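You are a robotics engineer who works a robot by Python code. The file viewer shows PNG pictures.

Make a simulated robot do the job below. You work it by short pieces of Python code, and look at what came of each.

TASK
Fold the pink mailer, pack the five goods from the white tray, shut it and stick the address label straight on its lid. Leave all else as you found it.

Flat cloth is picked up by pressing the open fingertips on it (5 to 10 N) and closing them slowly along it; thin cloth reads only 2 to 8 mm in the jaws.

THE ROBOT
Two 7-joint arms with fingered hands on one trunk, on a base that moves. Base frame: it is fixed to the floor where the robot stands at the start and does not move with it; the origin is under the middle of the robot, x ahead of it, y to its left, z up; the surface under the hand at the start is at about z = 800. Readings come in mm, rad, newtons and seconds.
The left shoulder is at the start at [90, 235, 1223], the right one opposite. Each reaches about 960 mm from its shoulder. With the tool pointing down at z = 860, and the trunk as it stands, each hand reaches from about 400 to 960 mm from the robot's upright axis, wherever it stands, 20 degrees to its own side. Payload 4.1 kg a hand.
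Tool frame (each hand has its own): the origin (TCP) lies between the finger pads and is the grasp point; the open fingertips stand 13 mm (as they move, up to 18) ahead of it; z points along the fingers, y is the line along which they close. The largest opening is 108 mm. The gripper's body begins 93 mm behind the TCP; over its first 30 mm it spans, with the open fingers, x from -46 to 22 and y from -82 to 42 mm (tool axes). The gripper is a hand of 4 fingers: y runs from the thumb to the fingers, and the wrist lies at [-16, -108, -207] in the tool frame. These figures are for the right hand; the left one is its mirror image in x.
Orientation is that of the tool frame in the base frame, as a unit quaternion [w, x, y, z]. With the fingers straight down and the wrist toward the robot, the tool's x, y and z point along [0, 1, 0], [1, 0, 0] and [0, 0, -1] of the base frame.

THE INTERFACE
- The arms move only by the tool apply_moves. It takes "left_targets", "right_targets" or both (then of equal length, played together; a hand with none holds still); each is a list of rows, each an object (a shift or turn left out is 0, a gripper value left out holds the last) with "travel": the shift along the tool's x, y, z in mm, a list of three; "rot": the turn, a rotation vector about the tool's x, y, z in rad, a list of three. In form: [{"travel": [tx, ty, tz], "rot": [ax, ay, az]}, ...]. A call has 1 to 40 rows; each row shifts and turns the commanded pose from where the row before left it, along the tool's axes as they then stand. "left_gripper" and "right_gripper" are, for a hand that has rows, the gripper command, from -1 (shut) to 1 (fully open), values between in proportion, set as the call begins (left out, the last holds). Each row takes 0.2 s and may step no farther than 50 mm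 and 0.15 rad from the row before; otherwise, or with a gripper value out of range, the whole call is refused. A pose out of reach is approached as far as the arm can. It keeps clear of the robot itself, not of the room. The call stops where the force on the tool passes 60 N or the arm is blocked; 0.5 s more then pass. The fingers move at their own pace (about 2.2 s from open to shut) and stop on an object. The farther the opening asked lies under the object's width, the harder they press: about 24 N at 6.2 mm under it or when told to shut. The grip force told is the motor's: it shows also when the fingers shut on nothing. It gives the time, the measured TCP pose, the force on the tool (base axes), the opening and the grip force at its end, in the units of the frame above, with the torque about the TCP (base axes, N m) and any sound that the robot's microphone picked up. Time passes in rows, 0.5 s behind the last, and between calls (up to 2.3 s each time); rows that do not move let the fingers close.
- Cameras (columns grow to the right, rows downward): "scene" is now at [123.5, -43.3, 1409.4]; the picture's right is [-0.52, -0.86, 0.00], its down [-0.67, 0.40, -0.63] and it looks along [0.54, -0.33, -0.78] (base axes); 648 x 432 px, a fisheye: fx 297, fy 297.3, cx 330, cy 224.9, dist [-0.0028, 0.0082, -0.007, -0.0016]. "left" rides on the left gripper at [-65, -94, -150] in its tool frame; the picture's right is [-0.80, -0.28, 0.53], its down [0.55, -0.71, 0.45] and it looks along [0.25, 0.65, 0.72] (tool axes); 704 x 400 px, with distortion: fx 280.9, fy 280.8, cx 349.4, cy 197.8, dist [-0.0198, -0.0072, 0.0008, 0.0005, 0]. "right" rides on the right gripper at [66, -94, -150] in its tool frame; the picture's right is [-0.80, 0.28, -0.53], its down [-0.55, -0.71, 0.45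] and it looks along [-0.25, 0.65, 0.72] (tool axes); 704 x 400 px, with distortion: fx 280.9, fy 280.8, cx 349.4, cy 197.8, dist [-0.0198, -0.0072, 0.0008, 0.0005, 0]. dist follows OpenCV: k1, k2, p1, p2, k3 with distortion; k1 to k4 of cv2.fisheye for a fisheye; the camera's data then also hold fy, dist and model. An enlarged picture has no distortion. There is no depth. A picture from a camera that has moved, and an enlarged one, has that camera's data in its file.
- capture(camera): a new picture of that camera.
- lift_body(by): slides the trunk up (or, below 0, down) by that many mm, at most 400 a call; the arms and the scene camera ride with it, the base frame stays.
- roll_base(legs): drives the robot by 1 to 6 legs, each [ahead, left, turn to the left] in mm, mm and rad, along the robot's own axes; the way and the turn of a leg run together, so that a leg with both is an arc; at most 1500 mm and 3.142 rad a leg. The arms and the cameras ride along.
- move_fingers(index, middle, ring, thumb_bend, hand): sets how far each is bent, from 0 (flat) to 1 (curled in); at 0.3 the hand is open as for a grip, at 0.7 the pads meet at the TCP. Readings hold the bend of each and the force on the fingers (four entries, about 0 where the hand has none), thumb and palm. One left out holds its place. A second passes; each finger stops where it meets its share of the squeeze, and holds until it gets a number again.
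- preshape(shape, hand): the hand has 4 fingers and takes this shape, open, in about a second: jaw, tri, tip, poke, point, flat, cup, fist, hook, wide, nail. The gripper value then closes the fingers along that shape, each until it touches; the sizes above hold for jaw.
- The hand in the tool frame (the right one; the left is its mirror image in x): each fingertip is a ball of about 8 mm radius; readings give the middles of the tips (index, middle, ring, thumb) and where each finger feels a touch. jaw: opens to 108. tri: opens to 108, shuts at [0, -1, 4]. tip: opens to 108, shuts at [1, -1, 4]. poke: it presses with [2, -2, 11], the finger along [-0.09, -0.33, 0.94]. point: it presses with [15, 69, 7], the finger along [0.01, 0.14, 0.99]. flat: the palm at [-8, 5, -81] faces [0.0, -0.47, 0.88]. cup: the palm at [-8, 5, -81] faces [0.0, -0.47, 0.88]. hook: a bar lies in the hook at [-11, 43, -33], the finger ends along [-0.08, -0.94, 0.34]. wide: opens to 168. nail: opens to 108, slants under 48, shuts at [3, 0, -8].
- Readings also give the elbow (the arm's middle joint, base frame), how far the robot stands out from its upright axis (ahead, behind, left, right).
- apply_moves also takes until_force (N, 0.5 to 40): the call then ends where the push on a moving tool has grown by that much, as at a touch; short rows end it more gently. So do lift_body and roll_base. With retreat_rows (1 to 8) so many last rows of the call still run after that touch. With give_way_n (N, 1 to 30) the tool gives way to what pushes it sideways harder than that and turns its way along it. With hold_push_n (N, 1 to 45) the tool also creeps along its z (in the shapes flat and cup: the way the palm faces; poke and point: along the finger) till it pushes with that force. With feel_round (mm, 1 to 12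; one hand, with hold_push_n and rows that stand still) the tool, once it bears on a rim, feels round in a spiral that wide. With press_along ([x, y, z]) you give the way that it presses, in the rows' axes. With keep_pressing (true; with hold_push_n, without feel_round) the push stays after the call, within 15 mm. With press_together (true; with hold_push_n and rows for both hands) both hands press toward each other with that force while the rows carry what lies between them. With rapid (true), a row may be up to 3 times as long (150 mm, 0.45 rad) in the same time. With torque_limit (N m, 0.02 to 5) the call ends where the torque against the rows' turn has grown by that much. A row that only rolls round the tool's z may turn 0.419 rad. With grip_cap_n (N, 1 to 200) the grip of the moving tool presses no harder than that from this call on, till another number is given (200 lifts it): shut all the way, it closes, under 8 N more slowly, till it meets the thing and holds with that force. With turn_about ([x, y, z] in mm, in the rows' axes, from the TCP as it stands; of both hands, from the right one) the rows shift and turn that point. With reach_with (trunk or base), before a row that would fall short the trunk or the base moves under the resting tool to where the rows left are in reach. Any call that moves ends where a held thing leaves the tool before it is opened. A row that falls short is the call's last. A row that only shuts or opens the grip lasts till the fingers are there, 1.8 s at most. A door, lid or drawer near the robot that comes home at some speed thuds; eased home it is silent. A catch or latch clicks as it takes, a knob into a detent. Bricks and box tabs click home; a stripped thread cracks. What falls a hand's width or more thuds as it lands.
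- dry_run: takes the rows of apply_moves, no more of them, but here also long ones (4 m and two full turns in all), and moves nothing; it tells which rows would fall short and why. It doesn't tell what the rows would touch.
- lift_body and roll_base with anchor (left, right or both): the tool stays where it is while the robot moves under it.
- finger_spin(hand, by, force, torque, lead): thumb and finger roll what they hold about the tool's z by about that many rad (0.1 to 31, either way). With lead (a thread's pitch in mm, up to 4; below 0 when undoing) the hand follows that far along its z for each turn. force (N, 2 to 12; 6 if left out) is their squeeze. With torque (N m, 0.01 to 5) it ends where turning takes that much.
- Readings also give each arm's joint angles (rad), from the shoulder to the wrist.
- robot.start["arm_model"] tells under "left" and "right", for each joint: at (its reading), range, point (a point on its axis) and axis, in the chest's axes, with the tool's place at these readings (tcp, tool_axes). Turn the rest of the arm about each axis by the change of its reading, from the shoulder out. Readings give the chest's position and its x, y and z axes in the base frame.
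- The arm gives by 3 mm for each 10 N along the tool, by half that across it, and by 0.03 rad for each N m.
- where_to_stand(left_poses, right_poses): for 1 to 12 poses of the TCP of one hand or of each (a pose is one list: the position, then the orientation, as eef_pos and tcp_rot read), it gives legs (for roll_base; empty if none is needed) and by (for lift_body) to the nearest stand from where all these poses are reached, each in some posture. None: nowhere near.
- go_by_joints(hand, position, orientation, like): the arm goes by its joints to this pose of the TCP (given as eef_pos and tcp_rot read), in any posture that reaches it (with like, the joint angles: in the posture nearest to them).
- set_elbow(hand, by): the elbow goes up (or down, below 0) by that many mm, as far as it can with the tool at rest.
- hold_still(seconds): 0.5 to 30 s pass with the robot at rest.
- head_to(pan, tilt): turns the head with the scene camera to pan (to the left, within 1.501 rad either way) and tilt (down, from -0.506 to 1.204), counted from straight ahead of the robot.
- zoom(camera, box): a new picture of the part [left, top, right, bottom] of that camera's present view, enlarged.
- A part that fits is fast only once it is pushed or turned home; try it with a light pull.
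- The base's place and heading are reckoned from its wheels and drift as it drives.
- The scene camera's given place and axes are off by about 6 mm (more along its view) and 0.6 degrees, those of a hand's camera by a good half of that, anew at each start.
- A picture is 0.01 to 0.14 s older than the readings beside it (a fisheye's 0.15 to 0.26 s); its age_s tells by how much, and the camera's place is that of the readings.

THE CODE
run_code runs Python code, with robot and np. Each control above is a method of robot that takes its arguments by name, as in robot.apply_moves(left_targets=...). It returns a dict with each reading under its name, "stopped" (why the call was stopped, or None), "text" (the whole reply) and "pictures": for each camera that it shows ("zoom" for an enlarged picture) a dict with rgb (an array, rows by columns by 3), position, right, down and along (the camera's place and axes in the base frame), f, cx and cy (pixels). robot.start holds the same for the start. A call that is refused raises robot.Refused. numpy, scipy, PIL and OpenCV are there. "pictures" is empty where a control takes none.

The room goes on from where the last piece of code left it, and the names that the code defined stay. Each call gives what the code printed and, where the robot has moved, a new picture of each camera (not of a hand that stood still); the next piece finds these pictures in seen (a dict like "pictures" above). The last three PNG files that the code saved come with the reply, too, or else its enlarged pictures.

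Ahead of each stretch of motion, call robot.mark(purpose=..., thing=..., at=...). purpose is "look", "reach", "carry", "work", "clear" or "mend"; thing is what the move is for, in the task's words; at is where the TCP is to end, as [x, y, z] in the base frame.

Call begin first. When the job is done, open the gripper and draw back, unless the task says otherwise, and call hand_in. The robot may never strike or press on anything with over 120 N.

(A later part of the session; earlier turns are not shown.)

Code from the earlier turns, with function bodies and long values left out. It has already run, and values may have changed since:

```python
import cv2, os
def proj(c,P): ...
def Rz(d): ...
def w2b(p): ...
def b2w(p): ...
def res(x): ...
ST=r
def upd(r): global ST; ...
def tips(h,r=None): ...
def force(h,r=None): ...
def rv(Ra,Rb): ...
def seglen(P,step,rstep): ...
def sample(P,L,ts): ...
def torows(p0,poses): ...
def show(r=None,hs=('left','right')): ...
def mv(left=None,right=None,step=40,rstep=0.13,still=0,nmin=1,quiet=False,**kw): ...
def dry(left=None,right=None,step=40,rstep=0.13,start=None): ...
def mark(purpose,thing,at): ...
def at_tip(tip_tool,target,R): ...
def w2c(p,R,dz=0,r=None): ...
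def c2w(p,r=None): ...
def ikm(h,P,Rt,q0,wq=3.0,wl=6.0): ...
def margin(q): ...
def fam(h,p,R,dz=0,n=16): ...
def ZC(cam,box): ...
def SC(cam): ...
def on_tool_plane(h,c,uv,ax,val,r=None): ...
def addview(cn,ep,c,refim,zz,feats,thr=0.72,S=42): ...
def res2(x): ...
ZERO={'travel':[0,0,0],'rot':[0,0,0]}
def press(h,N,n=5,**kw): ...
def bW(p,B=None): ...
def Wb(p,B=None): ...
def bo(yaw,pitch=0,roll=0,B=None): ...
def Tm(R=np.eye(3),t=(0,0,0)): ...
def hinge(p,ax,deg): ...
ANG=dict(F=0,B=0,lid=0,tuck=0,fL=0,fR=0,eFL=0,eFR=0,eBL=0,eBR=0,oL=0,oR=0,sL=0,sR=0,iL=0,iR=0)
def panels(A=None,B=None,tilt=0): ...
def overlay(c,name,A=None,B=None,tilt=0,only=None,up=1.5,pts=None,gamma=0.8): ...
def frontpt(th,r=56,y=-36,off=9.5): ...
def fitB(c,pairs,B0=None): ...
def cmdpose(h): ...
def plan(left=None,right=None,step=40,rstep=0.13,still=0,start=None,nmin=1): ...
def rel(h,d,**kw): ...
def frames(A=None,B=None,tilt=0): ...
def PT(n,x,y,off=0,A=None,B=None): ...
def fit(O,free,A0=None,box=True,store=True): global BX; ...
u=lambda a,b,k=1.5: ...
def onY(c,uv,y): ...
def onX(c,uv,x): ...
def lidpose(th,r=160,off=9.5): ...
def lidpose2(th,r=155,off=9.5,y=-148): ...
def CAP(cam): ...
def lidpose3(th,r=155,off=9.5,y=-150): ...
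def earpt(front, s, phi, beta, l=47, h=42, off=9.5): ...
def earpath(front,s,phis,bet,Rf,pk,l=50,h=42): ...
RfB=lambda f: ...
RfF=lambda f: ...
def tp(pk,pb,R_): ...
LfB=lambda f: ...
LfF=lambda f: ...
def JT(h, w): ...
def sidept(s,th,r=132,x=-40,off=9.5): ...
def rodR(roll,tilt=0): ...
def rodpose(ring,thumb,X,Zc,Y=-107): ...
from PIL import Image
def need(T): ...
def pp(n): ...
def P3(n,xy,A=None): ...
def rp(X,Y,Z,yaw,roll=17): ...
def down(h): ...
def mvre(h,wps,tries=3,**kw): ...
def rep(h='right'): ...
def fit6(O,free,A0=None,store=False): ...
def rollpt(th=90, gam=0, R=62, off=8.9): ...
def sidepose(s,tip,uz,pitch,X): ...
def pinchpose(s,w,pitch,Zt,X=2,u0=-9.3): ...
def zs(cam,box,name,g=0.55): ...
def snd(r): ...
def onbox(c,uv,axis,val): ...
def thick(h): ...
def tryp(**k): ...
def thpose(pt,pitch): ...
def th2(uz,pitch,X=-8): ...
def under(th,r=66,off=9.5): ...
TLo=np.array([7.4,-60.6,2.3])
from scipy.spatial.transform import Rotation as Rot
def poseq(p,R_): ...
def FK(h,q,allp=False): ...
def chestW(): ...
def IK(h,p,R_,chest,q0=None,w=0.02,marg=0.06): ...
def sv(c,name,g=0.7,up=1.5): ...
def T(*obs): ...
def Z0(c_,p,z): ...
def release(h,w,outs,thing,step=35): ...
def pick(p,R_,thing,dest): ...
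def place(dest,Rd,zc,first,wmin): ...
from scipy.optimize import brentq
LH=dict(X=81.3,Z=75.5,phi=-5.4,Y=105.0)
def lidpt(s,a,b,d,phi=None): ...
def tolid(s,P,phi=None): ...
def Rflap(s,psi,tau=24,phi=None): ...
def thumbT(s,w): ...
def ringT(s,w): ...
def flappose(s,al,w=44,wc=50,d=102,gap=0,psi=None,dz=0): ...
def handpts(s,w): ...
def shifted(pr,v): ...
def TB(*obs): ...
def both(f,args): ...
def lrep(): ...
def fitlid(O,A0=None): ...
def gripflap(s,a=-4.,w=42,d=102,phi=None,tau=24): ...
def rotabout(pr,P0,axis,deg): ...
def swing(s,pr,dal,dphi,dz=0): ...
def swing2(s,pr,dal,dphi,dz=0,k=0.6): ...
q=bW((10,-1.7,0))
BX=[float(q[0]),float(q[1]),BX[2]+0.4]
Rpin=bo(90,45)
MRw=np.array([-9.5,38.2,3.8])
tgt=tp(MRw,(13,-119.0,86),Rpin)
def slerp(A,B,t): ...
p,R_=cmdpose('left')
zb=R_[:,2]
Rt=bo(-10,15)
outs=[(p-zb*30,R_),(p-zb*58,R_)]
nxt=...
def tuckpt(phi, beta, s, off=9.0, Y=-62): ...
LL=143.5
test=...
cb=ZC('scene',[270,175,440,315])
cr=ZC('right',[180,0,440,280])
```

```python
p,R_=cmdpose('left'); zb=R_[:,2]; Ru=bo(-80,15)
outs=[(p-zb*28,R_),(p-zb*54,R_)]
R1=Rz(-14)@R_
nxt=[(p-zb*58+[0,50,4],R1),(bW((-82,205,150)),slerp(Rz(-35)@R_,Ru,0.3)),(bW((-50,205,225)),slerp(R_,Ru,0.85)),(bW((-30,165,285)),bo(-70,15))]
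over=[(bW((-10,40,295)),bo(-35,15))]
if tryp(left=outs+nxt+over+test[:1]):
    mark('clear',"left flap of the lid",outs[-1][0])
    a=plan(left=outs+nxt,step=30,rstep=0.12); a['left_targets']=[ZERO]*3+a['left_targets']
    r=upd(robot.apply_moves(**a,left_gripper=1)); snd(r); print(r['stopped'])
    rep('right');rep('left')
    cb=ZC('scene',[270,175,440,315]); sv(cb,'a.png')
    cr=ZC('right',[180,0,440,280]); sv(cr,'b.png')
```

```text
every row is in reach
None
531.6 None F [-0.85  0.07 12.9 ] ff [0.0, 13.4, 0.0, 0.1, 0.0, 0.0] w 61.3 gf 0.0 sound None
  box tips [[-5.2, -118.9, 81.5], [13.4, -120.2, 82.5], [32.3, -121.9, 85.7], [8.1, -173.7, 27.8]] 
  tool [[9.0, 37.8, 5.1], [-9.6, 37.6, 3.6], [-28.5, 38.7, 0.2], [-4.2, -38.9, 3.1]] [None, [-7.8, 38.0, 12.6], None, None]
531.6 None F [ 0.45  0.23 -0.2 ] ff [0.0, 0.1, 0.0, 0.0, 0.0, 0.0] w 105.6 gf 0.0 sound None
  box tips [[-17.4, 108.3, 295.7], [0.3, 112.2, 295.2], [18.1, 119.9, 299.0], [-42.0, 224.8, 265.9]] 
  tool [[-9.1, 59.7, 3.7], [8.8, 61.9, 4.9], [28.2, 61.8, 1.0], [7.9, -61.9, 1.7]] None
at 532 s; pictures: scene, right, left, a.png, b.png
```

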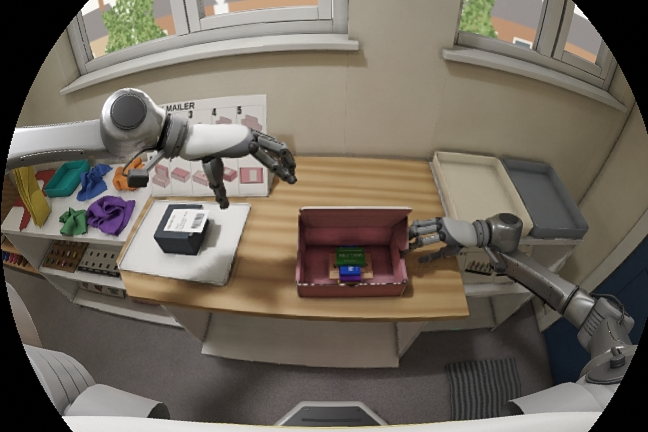

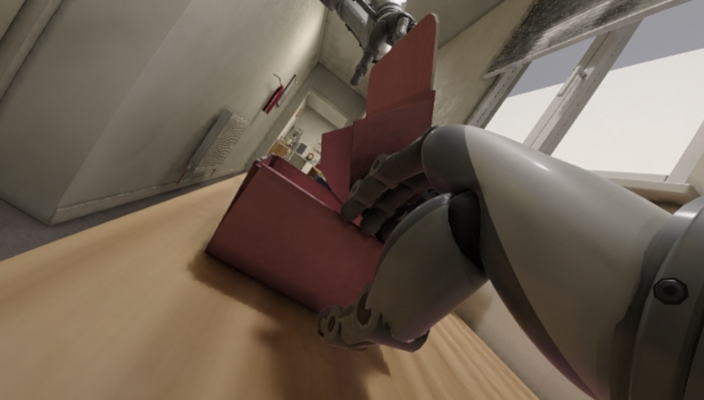

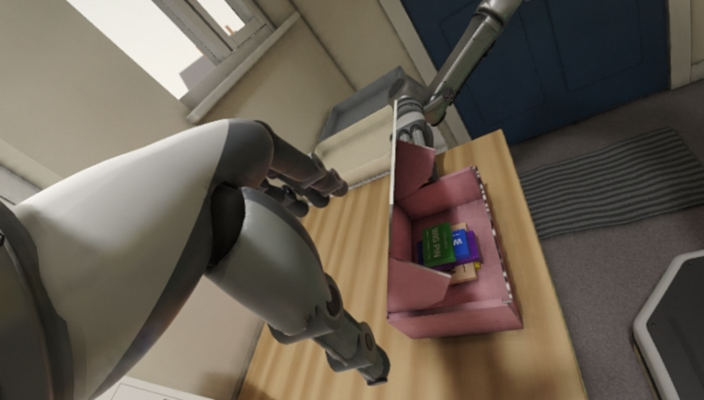

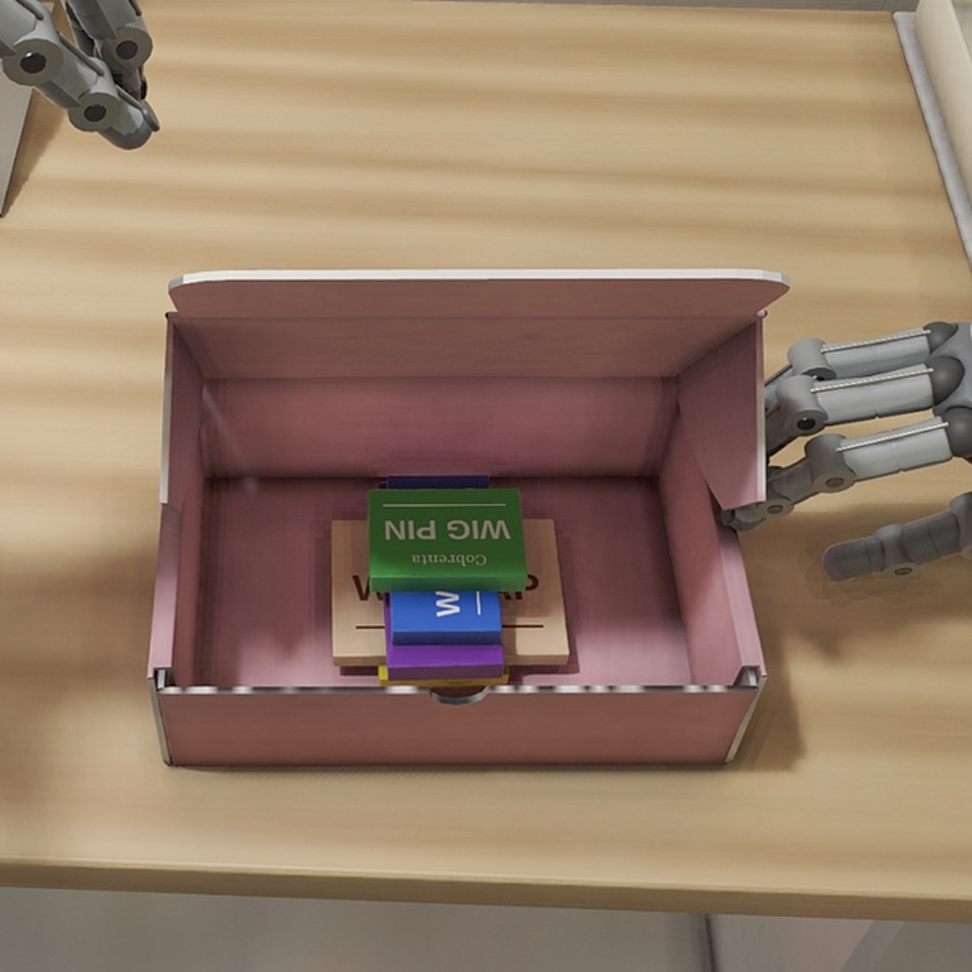

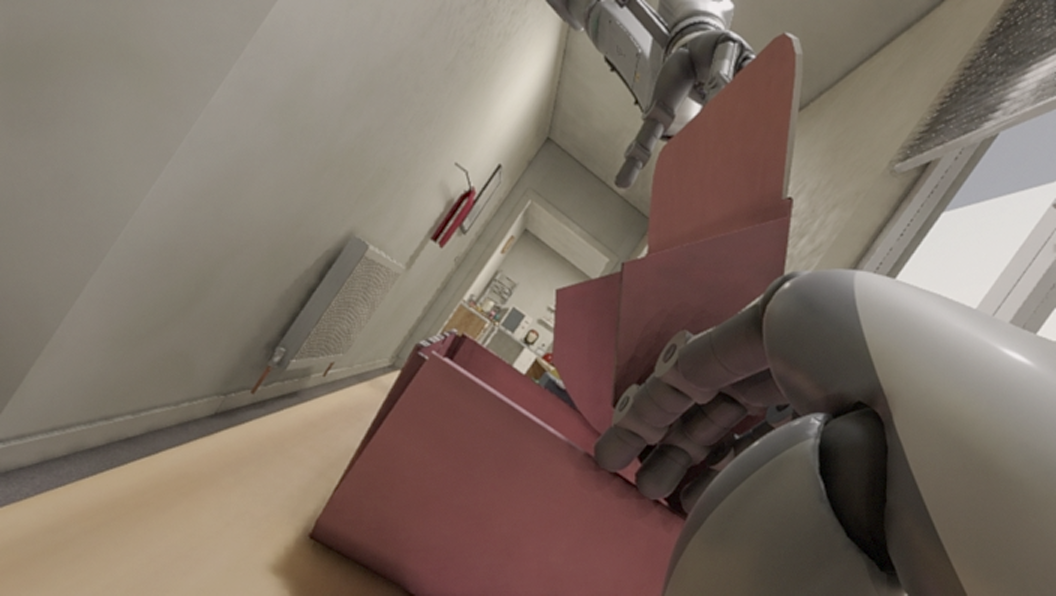

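```python
cl=ZC('left',[370,80,540,345]); sv(cl,'c.png')
O=[(cb,'base',(-74.5,117),u(166,763)),(cb,'base',(-74.5,-117),u(731,763)),(cb,'F',(-147,113),u(160,690)),(cb,'F',(-147,-113),u(755,689)),
   (cb,'base',(74.5,108),u(206,477)),(cb,'base',(74.5,-108),u(659,477)),(cb,'lid',(148,105.5),u(201,379)),(cb,'lid',(148,-105.5),u(678,377)),
   (cb,'tuck',(358,84),u(200,275)),(cb,'tuck',(358,-84),u(756,273)),(cb,'lid',(291.5,106),u(168,316)),(cb,'lid',(291.5,-106),u(765,315)),
   (cr,'lid',(291.5,-106),u(790,200)),(cr,'base',(-74.5,-117),u(312,537)),(cb,'fL',(262,170),u(165,503)),(cb,'fR',(262,-170),u(760,502)),(cr,'fR',(262,-170),u(622,263)),(cr,'fL',(262,170),u(557,290))]
fitlid(O,dict(fL=88,fR=88,lid=28))
overlay(cb,'ov.png',only=['lid','f','tuck','B','F'])
print(P3('F',(-147,0)),P3('tuck',(358,0)))
```

```text
{'F': 85.0, 'B': 90.1, 'lid': 31.2, 'fL': 86.2, 'fR': 85.0} box [-93.   17.5   0.1] res [0.6 1.  0.6 0.4 1.  1.2 0.9 0.3 4.3 1.2 1.5 1.2 1.3 1.5 0.9 1.2 2.4 2.4]
{'X': 74.60226678682113, 'Z': 75.0, 'phi': 31.29362441039713, 'Y': 105.5}
[-81.09   0.    73.2 ] [-34.48   0.   254.08]
at 532 s; pictures: c.png, ov.png
```

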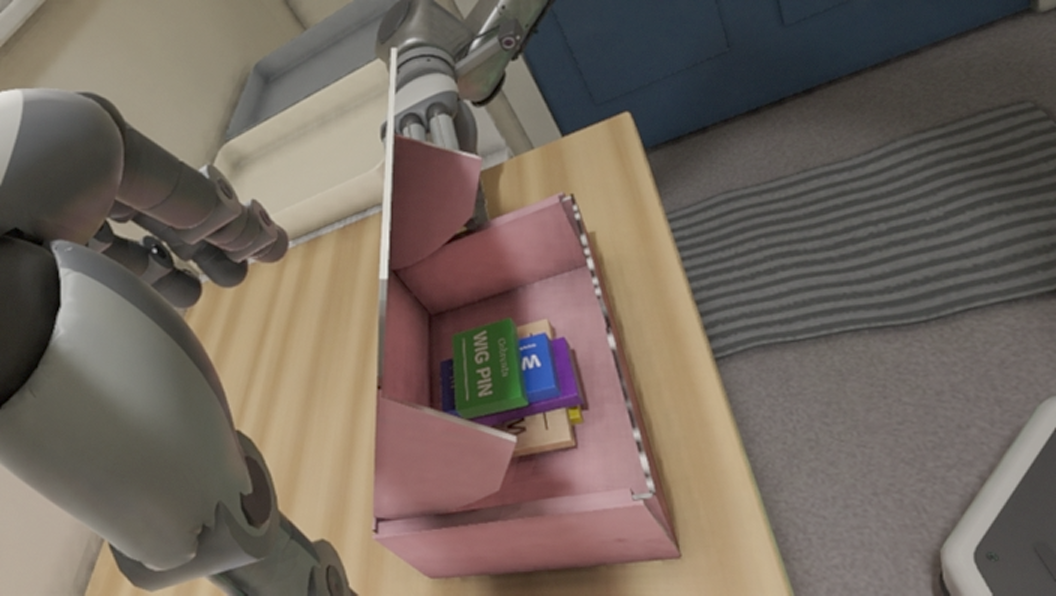

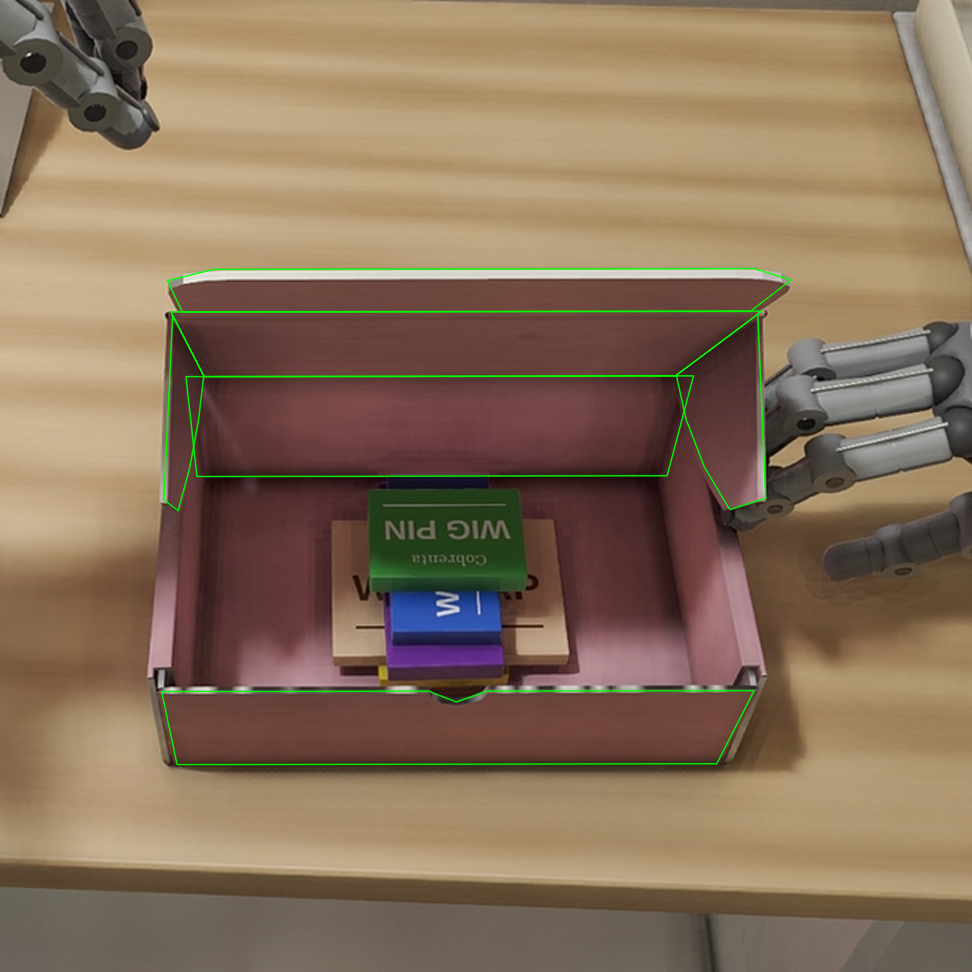

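```python
TLo=np.array([7.4,-61.2,2.0])
def tk(phi,beta,s,off,pitch,Y=-60): return tp(TLo,tuckpt(phi,beta,s,off,Y),bo(-8,pitch))
A1=[tp(TLo,(-8,110,288),bo(-45,5)),tp(TLo,(2,-20,280),bo(-15,-8)),tk(31,0,55,24,-10)]
S1=[tk(f,0,55,12,pi) for f,pi in [(33,-10),(42,-8),(52,-5),(62,-2),(72,2),(80,5),(86,8)]]
Ff=np.array([-82.5,74.5])
def phi_on_wall(beta):
    def g(phi):
        f=np.radians(phi); a=np.radians(phi+beta); h=np.array([LH['X']-LL*np.sin(f),LH['Z']+LL*np.cos(f)])
        return (Ff-h)@np.array([np.cos(a),np.sin(a)])
    ph=brentq(g,66,95); f=np.radians(ph); h=np.array([LH['X']-LL*np.sin(f),LH['Z']+LL*np.cos(f)])
    return ph,np.linalg.norm(Ff-h)
for b in (0,15,30,45,60,70,76,80,84,86):
    ph,sf=phi_on_wall(b); print(b,round(ph,1),round(sf,1),tuckpt(ph,b,54,10).round(1))
S2=[tk(phi_on_wall(b)[0],b,54,o,pi) for b,o,pi in [(0,12,8),(15,12,11),(30,11,16),(45,10,21),(60,9.5,26),(72,9.5,30)]]
if tryp(left=A1+S1+S2):
    mark('reach',"front flap of the lid",A1[-1][0])
    r=mv(left=A1,step=35,quiet=True); print(r['stopped']); rep('left')
    mark('work',"lid of the pink mailer, down",S1[-1][0])
    r=mv(left=S1,step=14,quiet=True); snd(r); rep('left'); rep('right')
cb=ZC('scene',[270,195,440,325]); sv(cb,'a.png')
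cr=ZC('right',[160,60,440,300]); sv(cr,'b.png')
```

```text
0 90.2 13.6 [-122.9  -62.    84.4]
15 88.9 14.0 [-123.7  -62.    74.6]
30 87.4 15.5 [-121.3  -62.    65.7]
45 85.4 18.5 [-116.   -62.    59.1]
60 82.5 24.4 [-108.5  -62.    57.1]
70 79.3 31.5 [-102.6  -62.    60.3]
76 76.6 38.0 [-98.7 -62.   64.9]
80 74.3 43.7 [-96.  -62.   69.6]
84 71.5 50.7 [-93.  -62.   75.6]
86 69.9 54.7 [-91.3 -62.   79.2]
every row is in reach
None
535.7 None F [ 0.32 -0.74  0.8 ] ff [0.0, 0.0, 0.0, 0.1, 0.0, 0.0] w 105.6 gf 0.1 sound None
  box tips [[106.6, -95.9, 235.5], [111.1, -78.4, 233.9], [114.3, -59.3, 237.7], [-9.2, -62.4, 258.6]] 
  tool [[-9.1, 59.7, 3.7], [8.8, 61.9, 4.9], [28.2, 61.8, 1.0], [7.9, -61.9, 1.7]] None
539.5 None F [ 0.39 -0.62  0.3 ] ff [0.0, 0.0, 0.1, 0.1, 1.2, 0.1] w 100.6 gf 0.1 sound None
  box tips [[-5.0, -89.6, 116.2], [-0.1, -72.2, 115.3], [2.0, -52.9, 119.1], [-117.7, -57.9, 102.5]] 
  tool [[-9.1, 59.7, 3.7], [8.8, 61.9, 4.9], [28.2, 61.8, 1.0], [6.3, -57.2, 1.6]] [None, None, None, [2.9, -66.1, 10.0]]
539.5 None F [-1.32  2.43 14.  ] ff [0.1, 14.6, 0.0, 0.0, 0.0, 0.1] w 61.6 gf 0.0 sound None
  box tips [[-4.8, -117.4, 81.6], [13.8, -118.8, 82.6], [32.7, -120.6, 85.9], [8.3, -172.2, 27.9]] 
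  tool [[9.0, 37.8, 5.1], [-9.6, 37.6, 3.6], [-28.5, 38.7, 0.2], [-4.2, -38.9, 3.1]] [None, [-8.1, 37.1, 13.2], None, None]
at 540 s; pictures: scene, left, a.png, b.png
```

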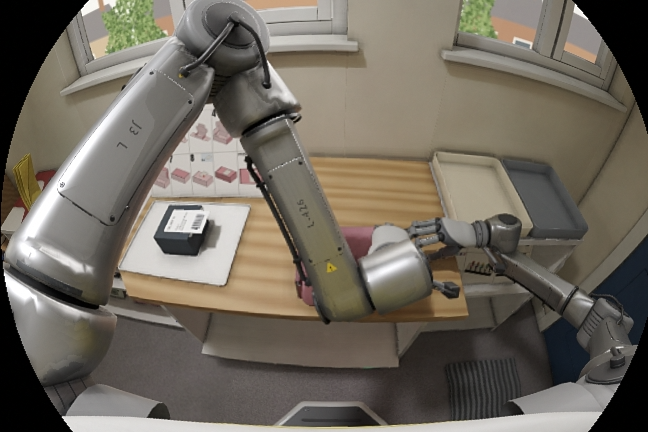

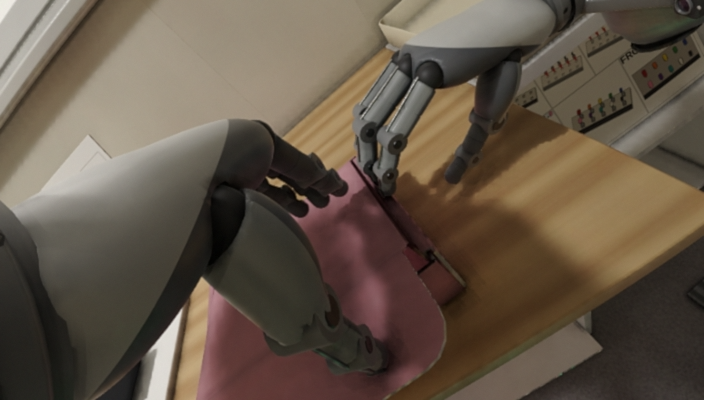

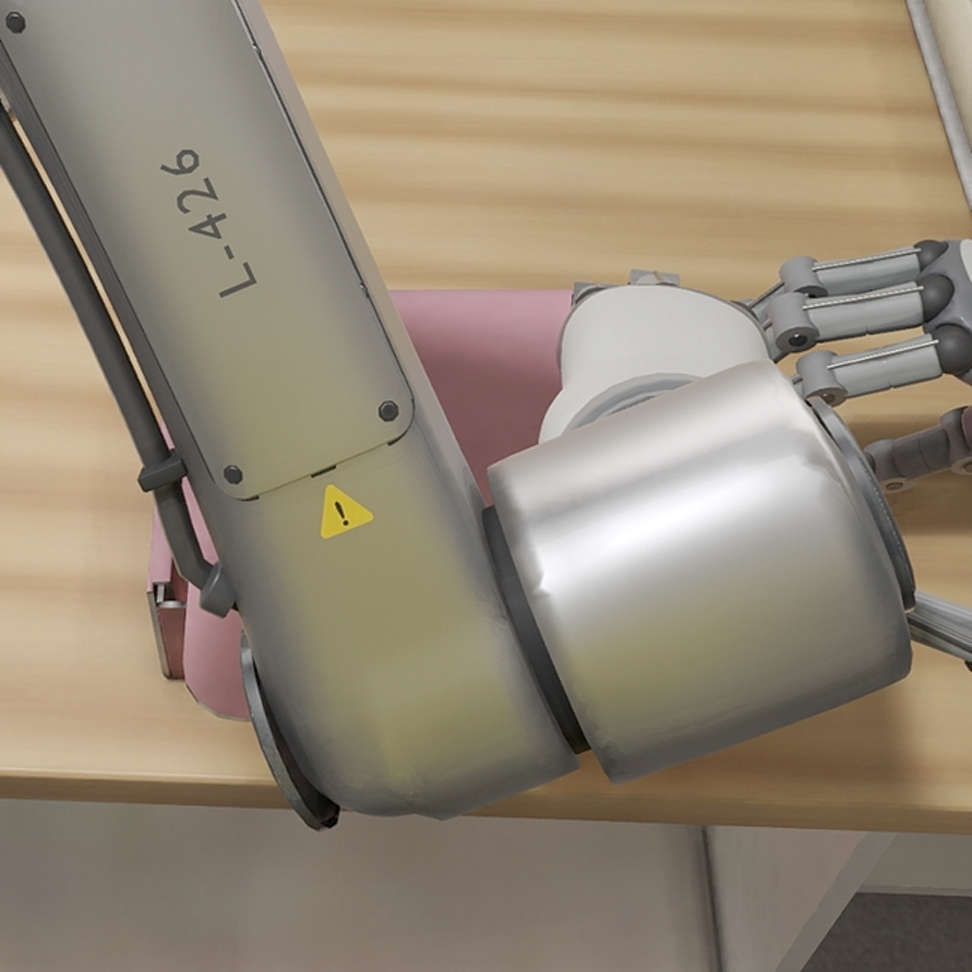

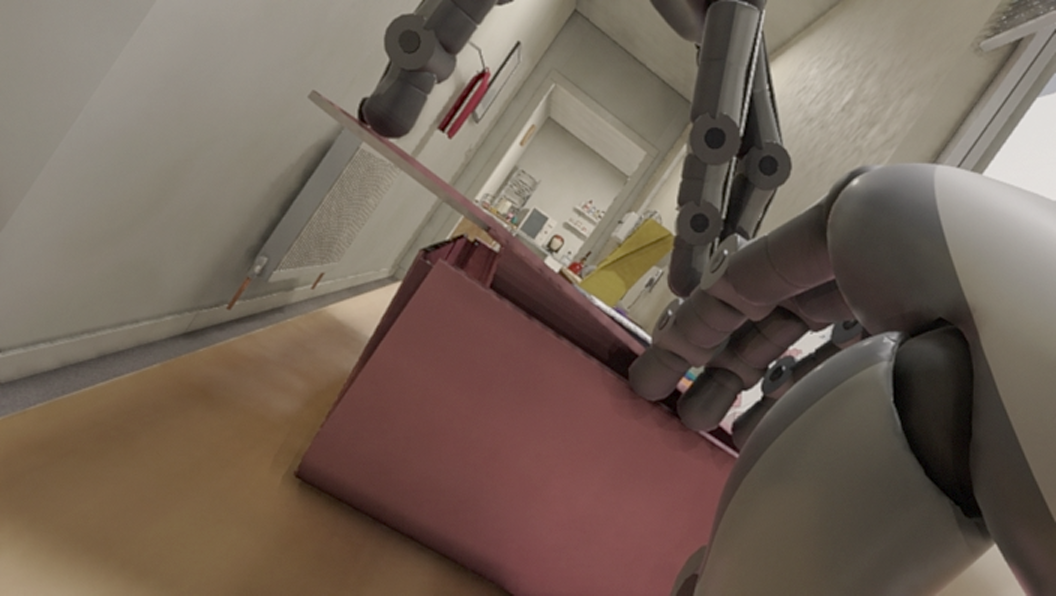

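```python
TLd=np.array([6.5,-58.5,1.8])
def tk(phi,beta,s,off,pitch,Y=-60): return tp(TLd,tuckpt(phi,beta,s,off,Y),bo(-8,pitch))
S2=[tk(phi_on_wall(b)[0],b,54,o,pi) for b,o,pi in [(0,12,8),(15,11,10),(30,10,15),(45,9,20),(58,8.5,25)]]
mark('work',"front flap of the lid, crease",S2[-1][0])
r=mv(left=S2,step=7,until_force=15,quiet=True); snd(r); rep('left'); rep('right')
cr=ZC('right',[160,60,440,300]); sv(cr,'b.png')
```

```text
542.6 None F [-3.3   0.61  6.5 ] ff [0.0, 0.1, 0.1, 0.0, 7.3, 0.0] w 101.4 gf 0.2 sound None
  box tips [[-7.6, -89.5, 103.5], [-2.6, -72.2, 103.4], [-1.6, -52.7, 106.9], [-112.4, -58.8, 56.8]] 
  tool [[-9.1, 59.7, 3.7], [8.8, 61.9, 4.9], [28.2, 61.8, 1.0], [6.7, -58.1, 2.1]] [None, None, None, [6.5, -57.1, 7.5]]
542.6 None F [ 1.83  1.98 14.3 ] ff [0.0, 13.6, 0.0, 0.0, 0.0, 0.1] w 60.7 gf 0.0 sound None
  box tips [[-3.9, -119.9, 83.1], [15.1, -121.2, 83.0], [33.5, -123.5, 87.2], [8.5, -174.8, 29.2]] 
  tool [[9.0, 37.8, 5.1], [-10.0, 37.1, 4.5], [-28.5, 38.7, 0.2], [-4.2, -38.9, 3.1]] [None, [-7.6, 36.0, 13.4], None, None]
at 543 s; pictures: scene, left, b.png
```

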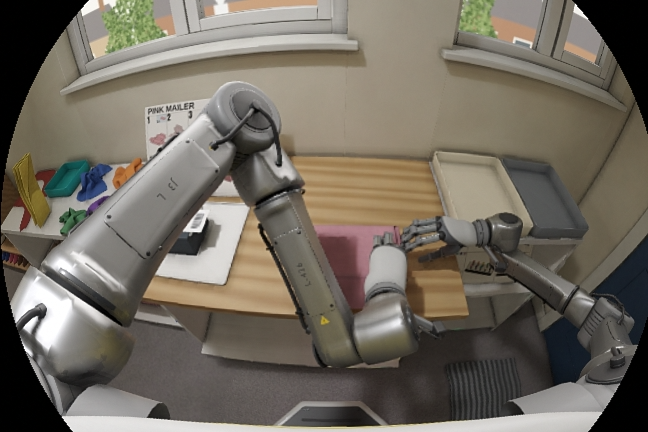

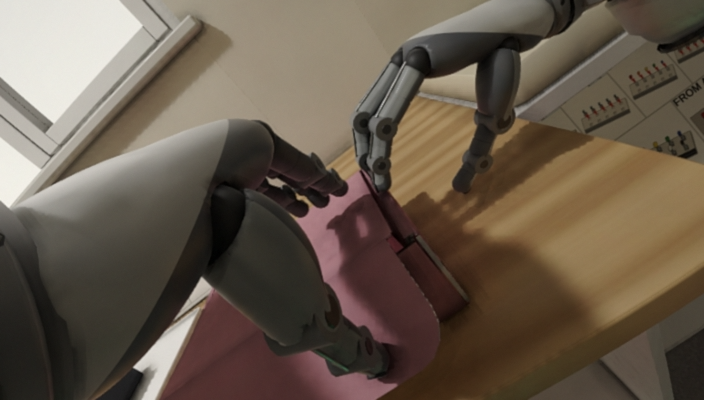

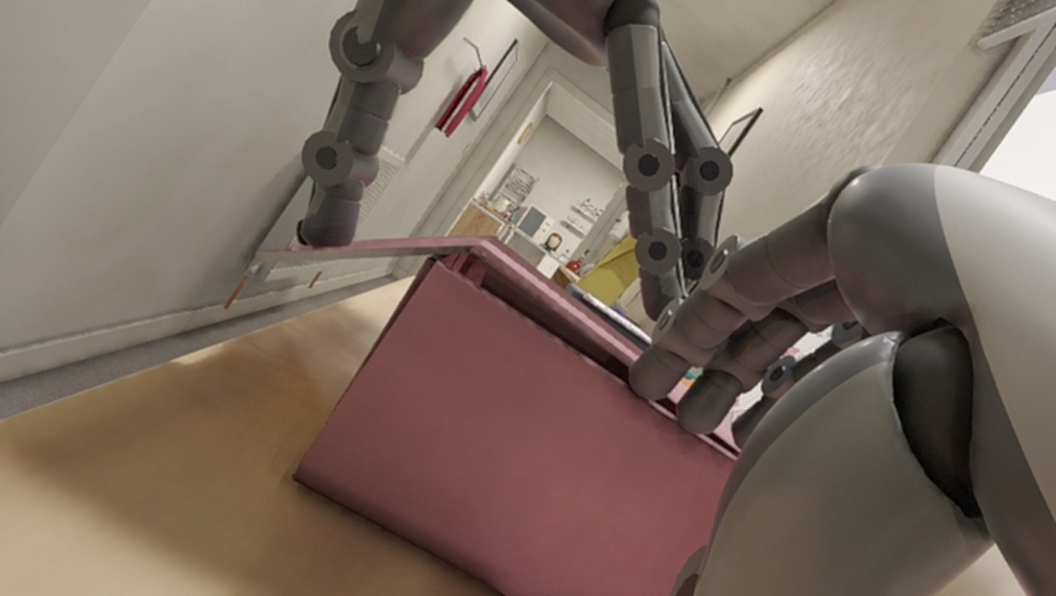

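```python
def sideview(c_,Y=-100,xr=(-160,30),zr=(0,170),s=5,name='sv.png',pts=()):
    xs=np.arange(xr[0],xr[1],1/s); zs_=np.arange(zr[1],zr[0],-1/s); Zg,Xg=np.meshgrid(zs_,xs,indexing='ij')
    uv=proj(c_,w2b(bW(np.stack([Xg.ravel(),np.full(Xg.size,Y),Zg.ravel()],1)))).astype(np.float32)
    im=cv2.remap((255*(c_['rgb']/255.)**0.65).astype(np.uint8),uv[:,0].reshape(Xg.shape),uv[:,1].reshape(Xg.shape),cv2.INTER_CUBIC)
    for x in range(int(np.ceil(xr[0]/10)*10),int(xr[1]),10):
        for z in range(int(np.ceil(zr[0]/10)*10),int(zr[1]),10): cv2.circle(im,(int((x-xr[0])*s),int((zr[1]-z)*s)),1,(0,255,255),-1)
        if x%20==0: cv2.putText(im,str(x),(int((x-xr[0])*s)-14,12),0,0.42,(0,255,255),1)
    for z in range(int(np.ceil(zr[0]/20)*20),int(zr[1]),20): cv2.putText(im,str(z),(2,int((zr[1]-z)*s)+4),0,0.42,(0,255,255),1)
    for p in pts: cv2.circle(im,(int((p[0]-xr[0])*s),int((zr[1]-p[2])*s)),4,(0,255,0),1)
    Image.fromarray(im).save(name)
cr=ZC('right',[190,70,380,290]); sideview(cr,pts=[Wb(tips('left')[3])])
```

```text
at 545 s; pictures: sv.png
```

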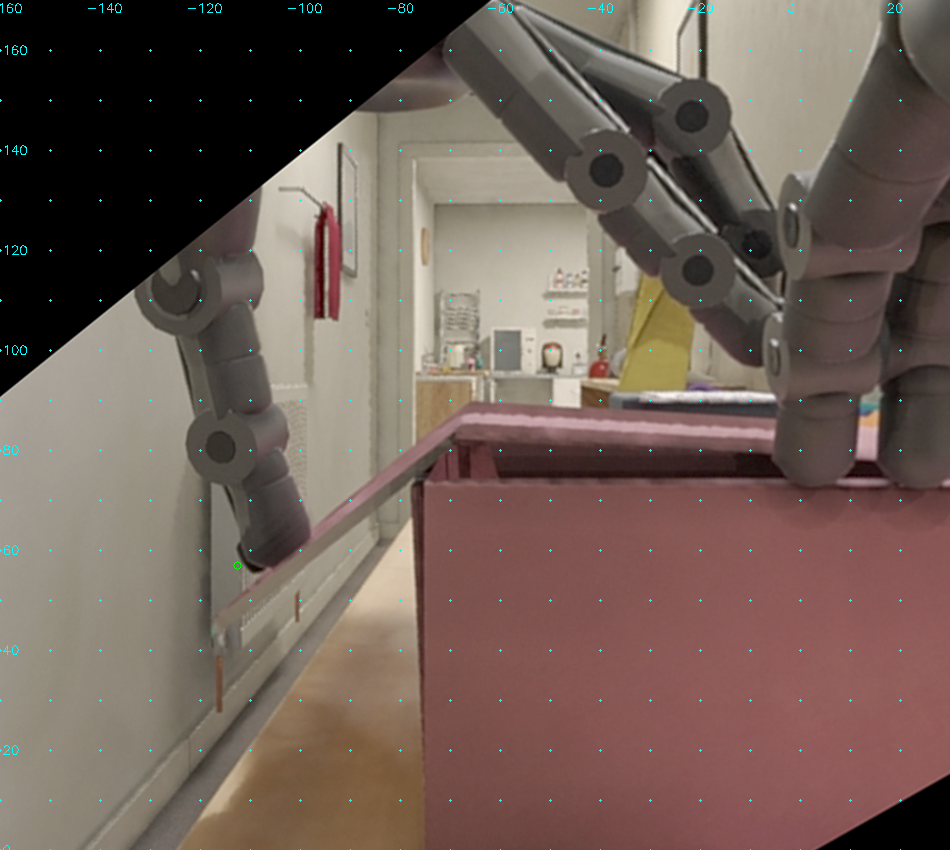

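```python
Ff=np.array([-77.3,74.5]); LL=142.5
r=upd(robot.apply_moves(right_targets=[ZERO]*3,hold_push_n=22,keep_pressing=True,press_along=down('right'))); rep('right')
TLd=np.array([6.7,-58.3,2.0])
print([(b,np.round(phi_on_wall(b),1).tolist()) for b in (44,55,65,73,80)])
seq=[(phi_on_wall(55)[0]-0.5,55,49.5,9.5,29),(82,64,49,9.3,33),(77,73,49,9.3,37),(72,80,48.5,9.3,40)]
print([tuckpt(*q[:4]).round(1).tolist() for q in seq])
S3=[tk(*q,Y=-59) for q in seq]
if tryp(left=S3):
    mark('work',"front flap of the lid, into the box",S3[-1][0])
    r=mv(left=S3,step=6,until_force=8,quiet=True); snd(r); rep('left'); rep('right')
cr=ZC('right',[190,40,400,290]); sideview(cr,pts=[Wb(tips('left')[3])])
```

```text
547.9 None F [ 1.02 -2.83 18.8 ] ff [0.7, 17.3, 0.0, 0.0, 0.0, 0.0] w 62.7 gf 0.2 sound None
  box tips [[-2.5, -120.5, 80.9], [16.1, -120.0, 82.6], [34.6, -124.5, 83.5], [9.7, -175.5, 25.1]] 
  tool [[8.7, 39.3, 4.3], [-9.9, 41.0, 3.8], [-28.5, 38.7, 0.2], [-4.2, -38.9, 3.1]] [[9.1, 37.6, 12.1], [-7.7, 39.4, 13.4], None, None]
[(44, [86.9, 12.7]), (55, [85.4, 15.5]), (65, [83.4, 19.7]), (73, [81.0, 25.4]), (80, [77.7, 33.4])]
[[-106.5, -62.0, 55.9], [-101.6, -62.0, 59.4], [-96.8, -62.0, 69.3], [-91.9, -62.0, 80.6]]
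every row is in reach
550.2 None F [-1.32  0.25  1.4 ] ff [0.0, 0.0, 0.1, 0.0, 1.9, 0.0] w 101.0 gf 0.0 sound None
  box tips [[-1.9, -86.3, 157.3], [3.0, -68.9, 157.8], [3.2, -49.3, 160.7], [-88.5, -57.0, 81.4]] 
  tool [[-9.1, 59.7, 3.7], [8.8, 61.9, 4.9], [28.2, 61.8, 1.0], [7.7, -57.9, 2.4]] [None, None, None, [4.6, -65.2, 9.3]]
550.2 None F [ 1.02 -0.64 23.2 ] ff [0.3, 22.7, 0.0, 0.0, 0.0, 0.0] w 62.0 gf 0.1 sound None
  box tips [[-2.9, -120.7, 79.9], [16.6, -120.3, 82.5], [34.5, -124.2, 83.9], [9.8, -174.9, 25.3]] 
  tool [[9.0, 38.0, 5.0], [-10.6, 40.2, 3.7], [-28.5, 38.7, 0.2], [-4.2, -38.9, 3.1]] [None, [-7.1, 40.2, 13.0], None, None]
at 550 s; pictures: scene, left, sv.png
```

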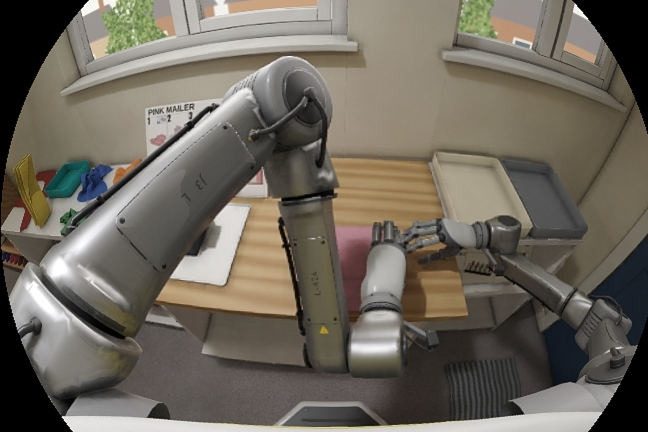

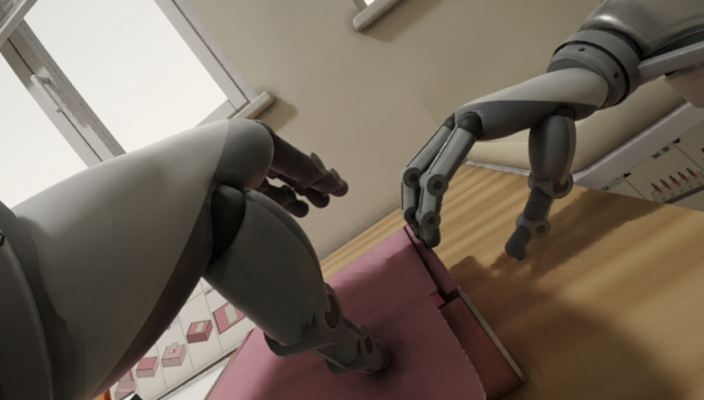

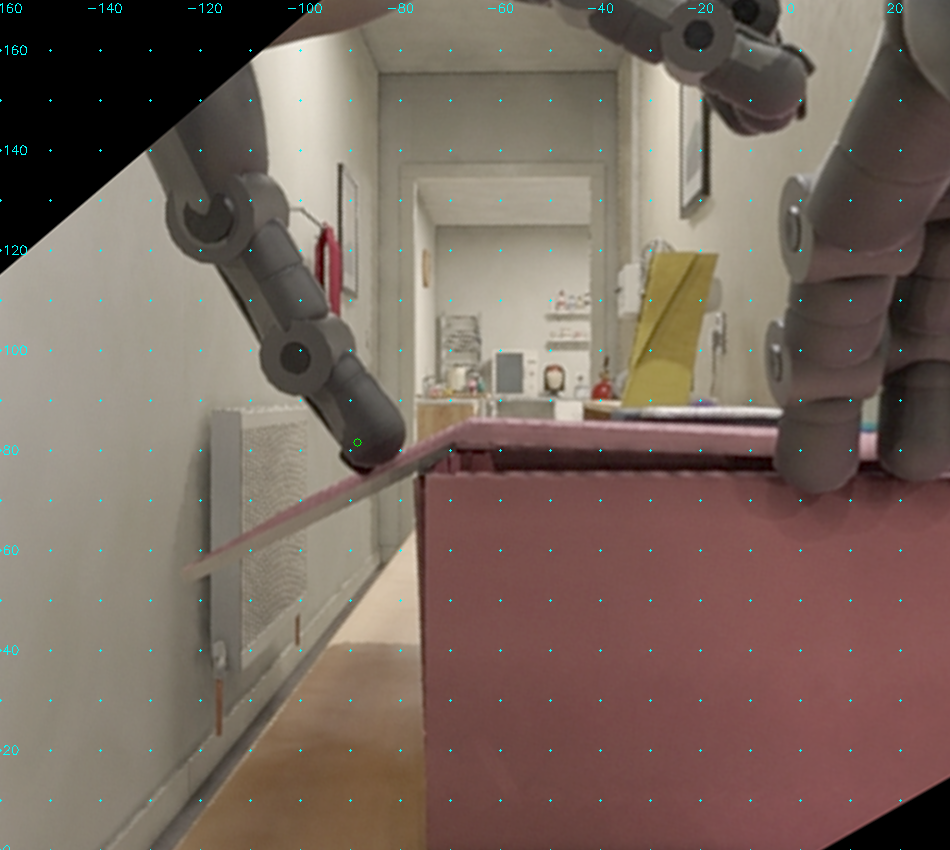

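```python
def tg(phi,beta,s,pitch,Y=-55,off=1.2,back=0):
    R_=bo(0,pitch); p,_=tp(np.array([0,0,3.]),tuckpt(phi,beta,s,off,Y),R_); return (p-R_[:,2]*back,R_)
rel=[tk(80,27,24,12,42),tk(68,27,30,13,46),tk(56,27,45,16,50)]
pre=[tp(TLd,(-135,-55,185),bo(-4,56)),tg(60,27,52,64,back=36)]
gr=[tg(60,27,52,66)]
fold=[tg(48,38,52,70),tg(36,55,52,78),tg(30,80,52,88),tg(28,105,52,98)]
for n,w in (('rel',rel),('pre',rel+pre),('gr',rel+pre+gr),('fold',rel+pre+gr+fold)):
    print(n,end=' '); tryp(left=w)
for q in pre+gr+fold: print(Wb(q[0]).round(),'wrist W',(q[0]+q[1]@np.array([16,-108,-207])).round())
print(ST['left_joint angles'],b2w(np.array(ST['left_elbow'])))
```

```text
rel left hand would fall short: row 3 (row 3: joint 6, 7 at its end (1 is at the shoulder); short by 33.0 mm and 0.07 rad; another posture of the arm reaches the last pose; with reach_with the robot looks for a place from which the rows are in reach)
pre left hand would fall short: row 2, 3, 4, 5, 6 (row 2: joint 6, 7 at its end (1 is at the shoulder); short by 9.0 mm and 0.017 rad; another posture of the arm reaches the last pose; with reach_with the robot looks for a place from which the rows are in reach)
gr left hand would fall short: row 2, 3, 4, 5, 6 (row 2: joint 6, 7 at its end (1 is at the shoulder); short by 9.0 mm and 0.017 rad; another posture of the arm reaches the last pose; with reach_with the robot looks for a place from which the rows are in reach)
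fold left hand would fall short: row 2, 3, 4, 5, 6, 9, 10, 11, 12 (row 2: joint 6, 7 at its end (1 is at the shoulder); short by 12.0 mm and 0.035 rad; another posture of the arm reaches the last pose; with reach_with the robot looks for a place from which the rows are in reach)
[-105.  -64.  234.] wrist W [-428.  -15.  261.]
[-136.  -55.  167.] wrist W [-462.  -22.  161.]
[-103.  -55.  151.] wrist W [-429.  -22.  137.]
[-86. -55. 176.] wrist W [-410.  -22.  146.]
[-64. -55. 191.] wrist W [-382.  -22.  129.]
[-49. -55. 182.] wrist W [-353.  -22.   81.]
[-34. -55. 166.] wrist W [-317.  -22.   30.]
[1.824, -0.037, -2.262, 2.236, 0.435, -2.016, 2.878] [-162.63  124.18  455.2 ]
at 553 s; pictures: scene
```

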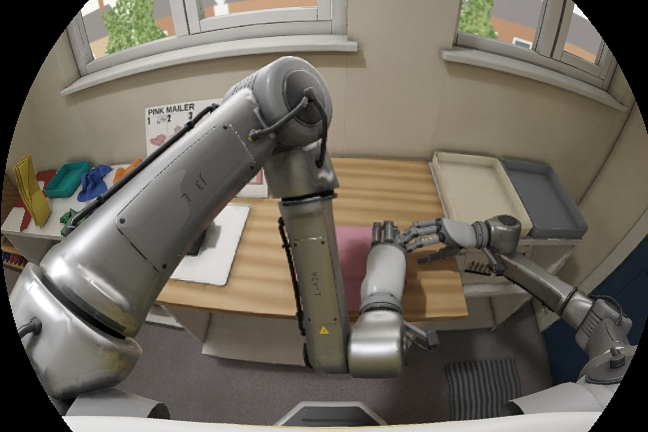

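```python
ch=chestW()[0]; print(ch)
push=[tk(55,52,50,16,5),tk(60,75,50,9.5,15),tk(61,100,48,9.5,30),tk(68,100,46,9.5,30)]
qn=np.array([0.9,0.5,-0.9,1.9,0.6,-1.2,1.3])
for dx,dy in ((0,0),(-100,0),(-160,0),(-160,-60),(-220,-60)):
    print('--',dx,dy); q=qn
    for n,w in (('pre',pre[1]),('fold',fold[1]),('end',fold[-1]),('push0',push[0]),('push',push[2])):
        q,e,a,pts=IK('left',w[0],w[1],ch+[dx,dy,0],q,w=0.03); print(' ',n,round(e),round(a,1),q.round(2),pts[3].round())
    q,e,a,pts=IK('right',*cmdpose('right'),ch+[dx,dy,0]); print('  right',round(e),round(a,1),q.round(2))
```

```text
[-599.55   57.78  406.7 ]
-- 0 0
  pre 0 0.0 [ 0.56  0.06 -1.7   1.92 -1.31 -1.95  1.33] [-330.  272.   78.]
  fold 0 0.0 [ 0.71  0.14 -1.64  1.78 -1.35 -1.86  1.5 ] [-278.  293.  113.]
  end 0 0.0 [ 0.77  0.14 -1.71  1.43 -1.54 -1.92  1.77] [-260.  290.  129.]
  push0 2 0.8 [ 0.43 -0.34 -0.85  1.99 -0.48 -1.95  0.61] [-382.  136.   91.]
  push 0 0.0 [ 0.32 -0.08 -1.12  1.99 -0.75 -1.54  0.9 ] [-403.  232.   50.]
  right 0 0.0 [ 0.39  0.92 -0.8   1.4  -0.5   1.13  1.19]
-- -100 0
  pre 0 0.0 [ 0.8   0.15 -1.67  1.85 -1.02 -1.95  1.55] [-350.  291.  138.]
  fold 0 0.0 [ 0.91  0.21 -1.66  1.65 -1.09 -1.85  1.73] [-318.  301.  174.]
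  end 0 0.0 [ 0.94  0.15 -1.75  1.23 -1.29 -1.91  2.01] [-318.  277.  174.]
  push0 0 0.0 [ 0.91  0.09 -0.97  1.88  0.18 -1.87  1.16] [-314.  257.  182.]
  push 0 0.0 [ 0.81  0.2  -1.26  1.87 -0.32 -1.6   1.36] [-336.  306.  153.]
  right 0 0.0 [ 0.63  0.76 -0.88  0.98 -0.46  1.3   1.17]
-- -160 0
  pre 0 0.0 [ 0.86  0.2  -1.6   1.78 -0.93 -1.84  1.64] [-391.  304.  158.]
  fold 0 0.0 [ 0.96  0.23 -1.61  1.53 -1.02 -1.75  1.84] [-365.  305.  191.]
  end 0 0.0 [ 0.98  0.13 -1.72  1.07 -1.22 -1.83  2.15] [-370.  267.  186.]
  push0 0 0.0 [ 1.03  0.16 -0.99  1.73  0.31 -1.71  1.2 ] [-344.  273.  224.]
  push 0 0.0 [ 0.91  0.24 -1.24  1.74 -0.22 -1.47  1.42] [-370.  310.  184.]
  right 0 0.0 [ 0.81  0.61 -0.96  0.56 -0.4   1.49  1.1 ]
-- -160 -60
  pre 0 0.0 [ 0.75  0.35 -1.54  1.9  -1.02 -1.75  1.6 ] [-415.  307.  142.]
  fold 0 0.0 [ 0.86  0.38 -1.53  1.66 -1.13 -1.67  1.81] [-385.  307.  175.]
  end 0 0.0 [ 0.89  0.28 -1.62  1.21 -1.35 -1.77  2.14] [-379.  271.  174.]
  push0 0 0.0 [ 0.97  0.3  -0.97  1.87  0.34 -1.71  1.18] [-348.  270.  218.]
  push 0 0.0 [ 0.83  0.36 -1.2   1.87 -0.23 -1.44  1.37] [-385.  305.  175.]
  right 0 0.0 [ 0.8   0.58 -0.95  0.69 -0.44  1.34  1.15]
-- -220 -60
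  pre 0 0.0 [ 0.82  0.38 -1.49  1.8  -0.93 -1.65  1.69] [-456.  311.  164.]
  fold 0 0.0 [ 0.92  0.37 -1.5   1.51 -1.06 -1.57  1.92] [-429.  301.  194.]
  end 0 0.0 [ 0.95  0.24 -1.61  1.01 -1.28 -1.7   2.29] [-428.  249.  187.]
  push0 0 0.0 [ 1.08  0.34 -1.02  1.68  0.45 -1.54  1.18] [-387.  272.  258.]
  push 0 0.0 [ 0.92  0.37 -1.19  1.7  -0.16 -1.3   1.4 ] [-424.  300.  202.]
  right 5 1.6 [ 1.15  0.41 -2.51  0.35  1.09  1.56  0.86]
at 553 s; pictures: none, as the robot has not moved
```

```python
def tg(phi,beta,s,pitch,Y=30,off=1.2,back=0,rho=25):
    R_=bo(0,pitch)@Rot.from_rotvec([0,-np.radians(rho),0]).as_matrix(); p,_=tp(np.array([0,0,3.]),tuckpt(phi,beta,s,off,Y),R_); return (p-R_[:,2]*back,R_)
print(tg(60,27,52,66)[1].round(2))
for Y,rho in ((0,25),(0,40),(40,25),(40,40)):
    pre=[tp(TLd,(-135,Y-15,185),bo(-20,45)),tg(60,27,52,64,Y,back=36,rho=rho)]
    fold=[tg(*a,Y,rho=rho) for a in [(60,27,52,66),(48,38,52,70),(36,55,52,78),(30,80,52,88),(28,105,52,98)]]
    rel=[tp(TLd,tuckpt(80,27,24,12,-52),bo(-10,38)),tp(TLd,tuckpt(68,27,30,13,-40),bo(-14,38)),tp(TLd,tuckpt(56,27,45,16,-25),bo(-17,40))]
    print(Y,rho,end=' '); tryp(left=rel+pre+fold); q=qn
    for w in (pre[1],fold[1],fold[-1]):
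        q,e,a,pts=IK('left',w[0],w[1],ch,q,w=0.03); print('   ',round(e),round(a,1),q.round(2),pts[3].round(),pts[5].round())
```

```text
[[ 0.38  0.41  0.83]
 [ 0.91  0.   -0.42]
 [-0.17  0.91 -0.37]]
0 25 left hand would fall short: row 4, 5, 6, 7, 11, 12, 13 (row 4: joint 4, 6 at its end (1 is at the shoulder); short by 37.0 mm and 0.07 rad; another posture of the arm reaches the last pose; with reach_with the robot looks for a place from which the rows are in reach)
    0 0.0 [ 0.46  0.54 -1.65  2.21 -1.4  -1.44  1.75] [-358.  455.  100.] [-435.  136.  148.]
    0 0.0 [ 0.55  0.53 -1.59  2.1  -1.39 -1.4   1.83] [-324.  446.  117.] [-386.  121.  136.]
    0 0.0 [ 0.71  0.51 -1.63  1.68 -1.75 -1.53  2.14] [-271.  430.  151.] [-291.  121.   34.]
0 40 left hand would fall short: row 4, 5, 6, 7, 8 (row 4: joint 4, 6 at its end (1 is at the shoulder); short by 37.0 mm and 0.07 rad; another posture of the arm reaches the last pose; with reach_with the robot looks for a place from which the rows are in reach)
    0 0.0 [ 0.54  0.72 -1.66  2.2  -1.46 -1.24  2.14] [-339.  513.  150.] [-401.  188.  131.]
    0 0.0 [ 0.62  0.67 -1.6   2.09 -1.46 -1.21  2.18] [-307.  491.  158.] [-355.  165.  125.]
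    0 0.0 [ 0.78  0.62 -1.63  1.69 -1.84 -1.38  2.42] [-258.  463.  185.] [-258.  165.   38.]
40 25 left hand would fall short: row 3, 4, 5, 6, 7, 8, 11, 12, 13 (row 3: joint 4, 6 at its end (1 is at the shoulder); short by 4.0 mm and 0.0 rad; another posture of the arm reaches the last pose; with reach_with the robot looks for a place from which the rows are in reach)
    0 0.0 [ 0.41  0.67 -1.62  2.27 -1.44 -1.38  1.81] [-379.  501.  117.] [-435.  176.  148.]
    0 0.0 [ 0.5   0.65 -1.55  2.16 -1.43 -1.35  1.88] [-344.  490.  129.] [-386.  161.  136.]
    0 0.0 [ 0.66  0.62 -1.58  1.73 -1.8  -1.5   2.2 ] [-290.  469.  156.] [-291.  161.   34.]
40 40 left hand would fall short: row 4, 5, 6, 7, 8, 9 (row 4: joint 4, 6 at its end (1 is at the shoulder); short by 36.0 mm and 0.052 rad; another posture of the arm reaches the last pose; with reach_with the robot looks for a place from which the rows are in reach)
    0 0.0 [ 0.53  0.85 -1.65  2.23 -1.52 -1.22  2.24] [-353.  553.  178.] [-401.  228.  131.]
    0 0.0 [ 0.61  0.8  -1.6   2.13 -1.51 -1.2   2.26] [-321.  530.  180.] [-355.  205.  125.]
    0 0.0 [ 0.75  0.72 -1.61  1.72 -1.89 -1.39  2.48] [-273.  497.  195.] [-258.  205.   38.]
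at 556 s; pictures: scene
```

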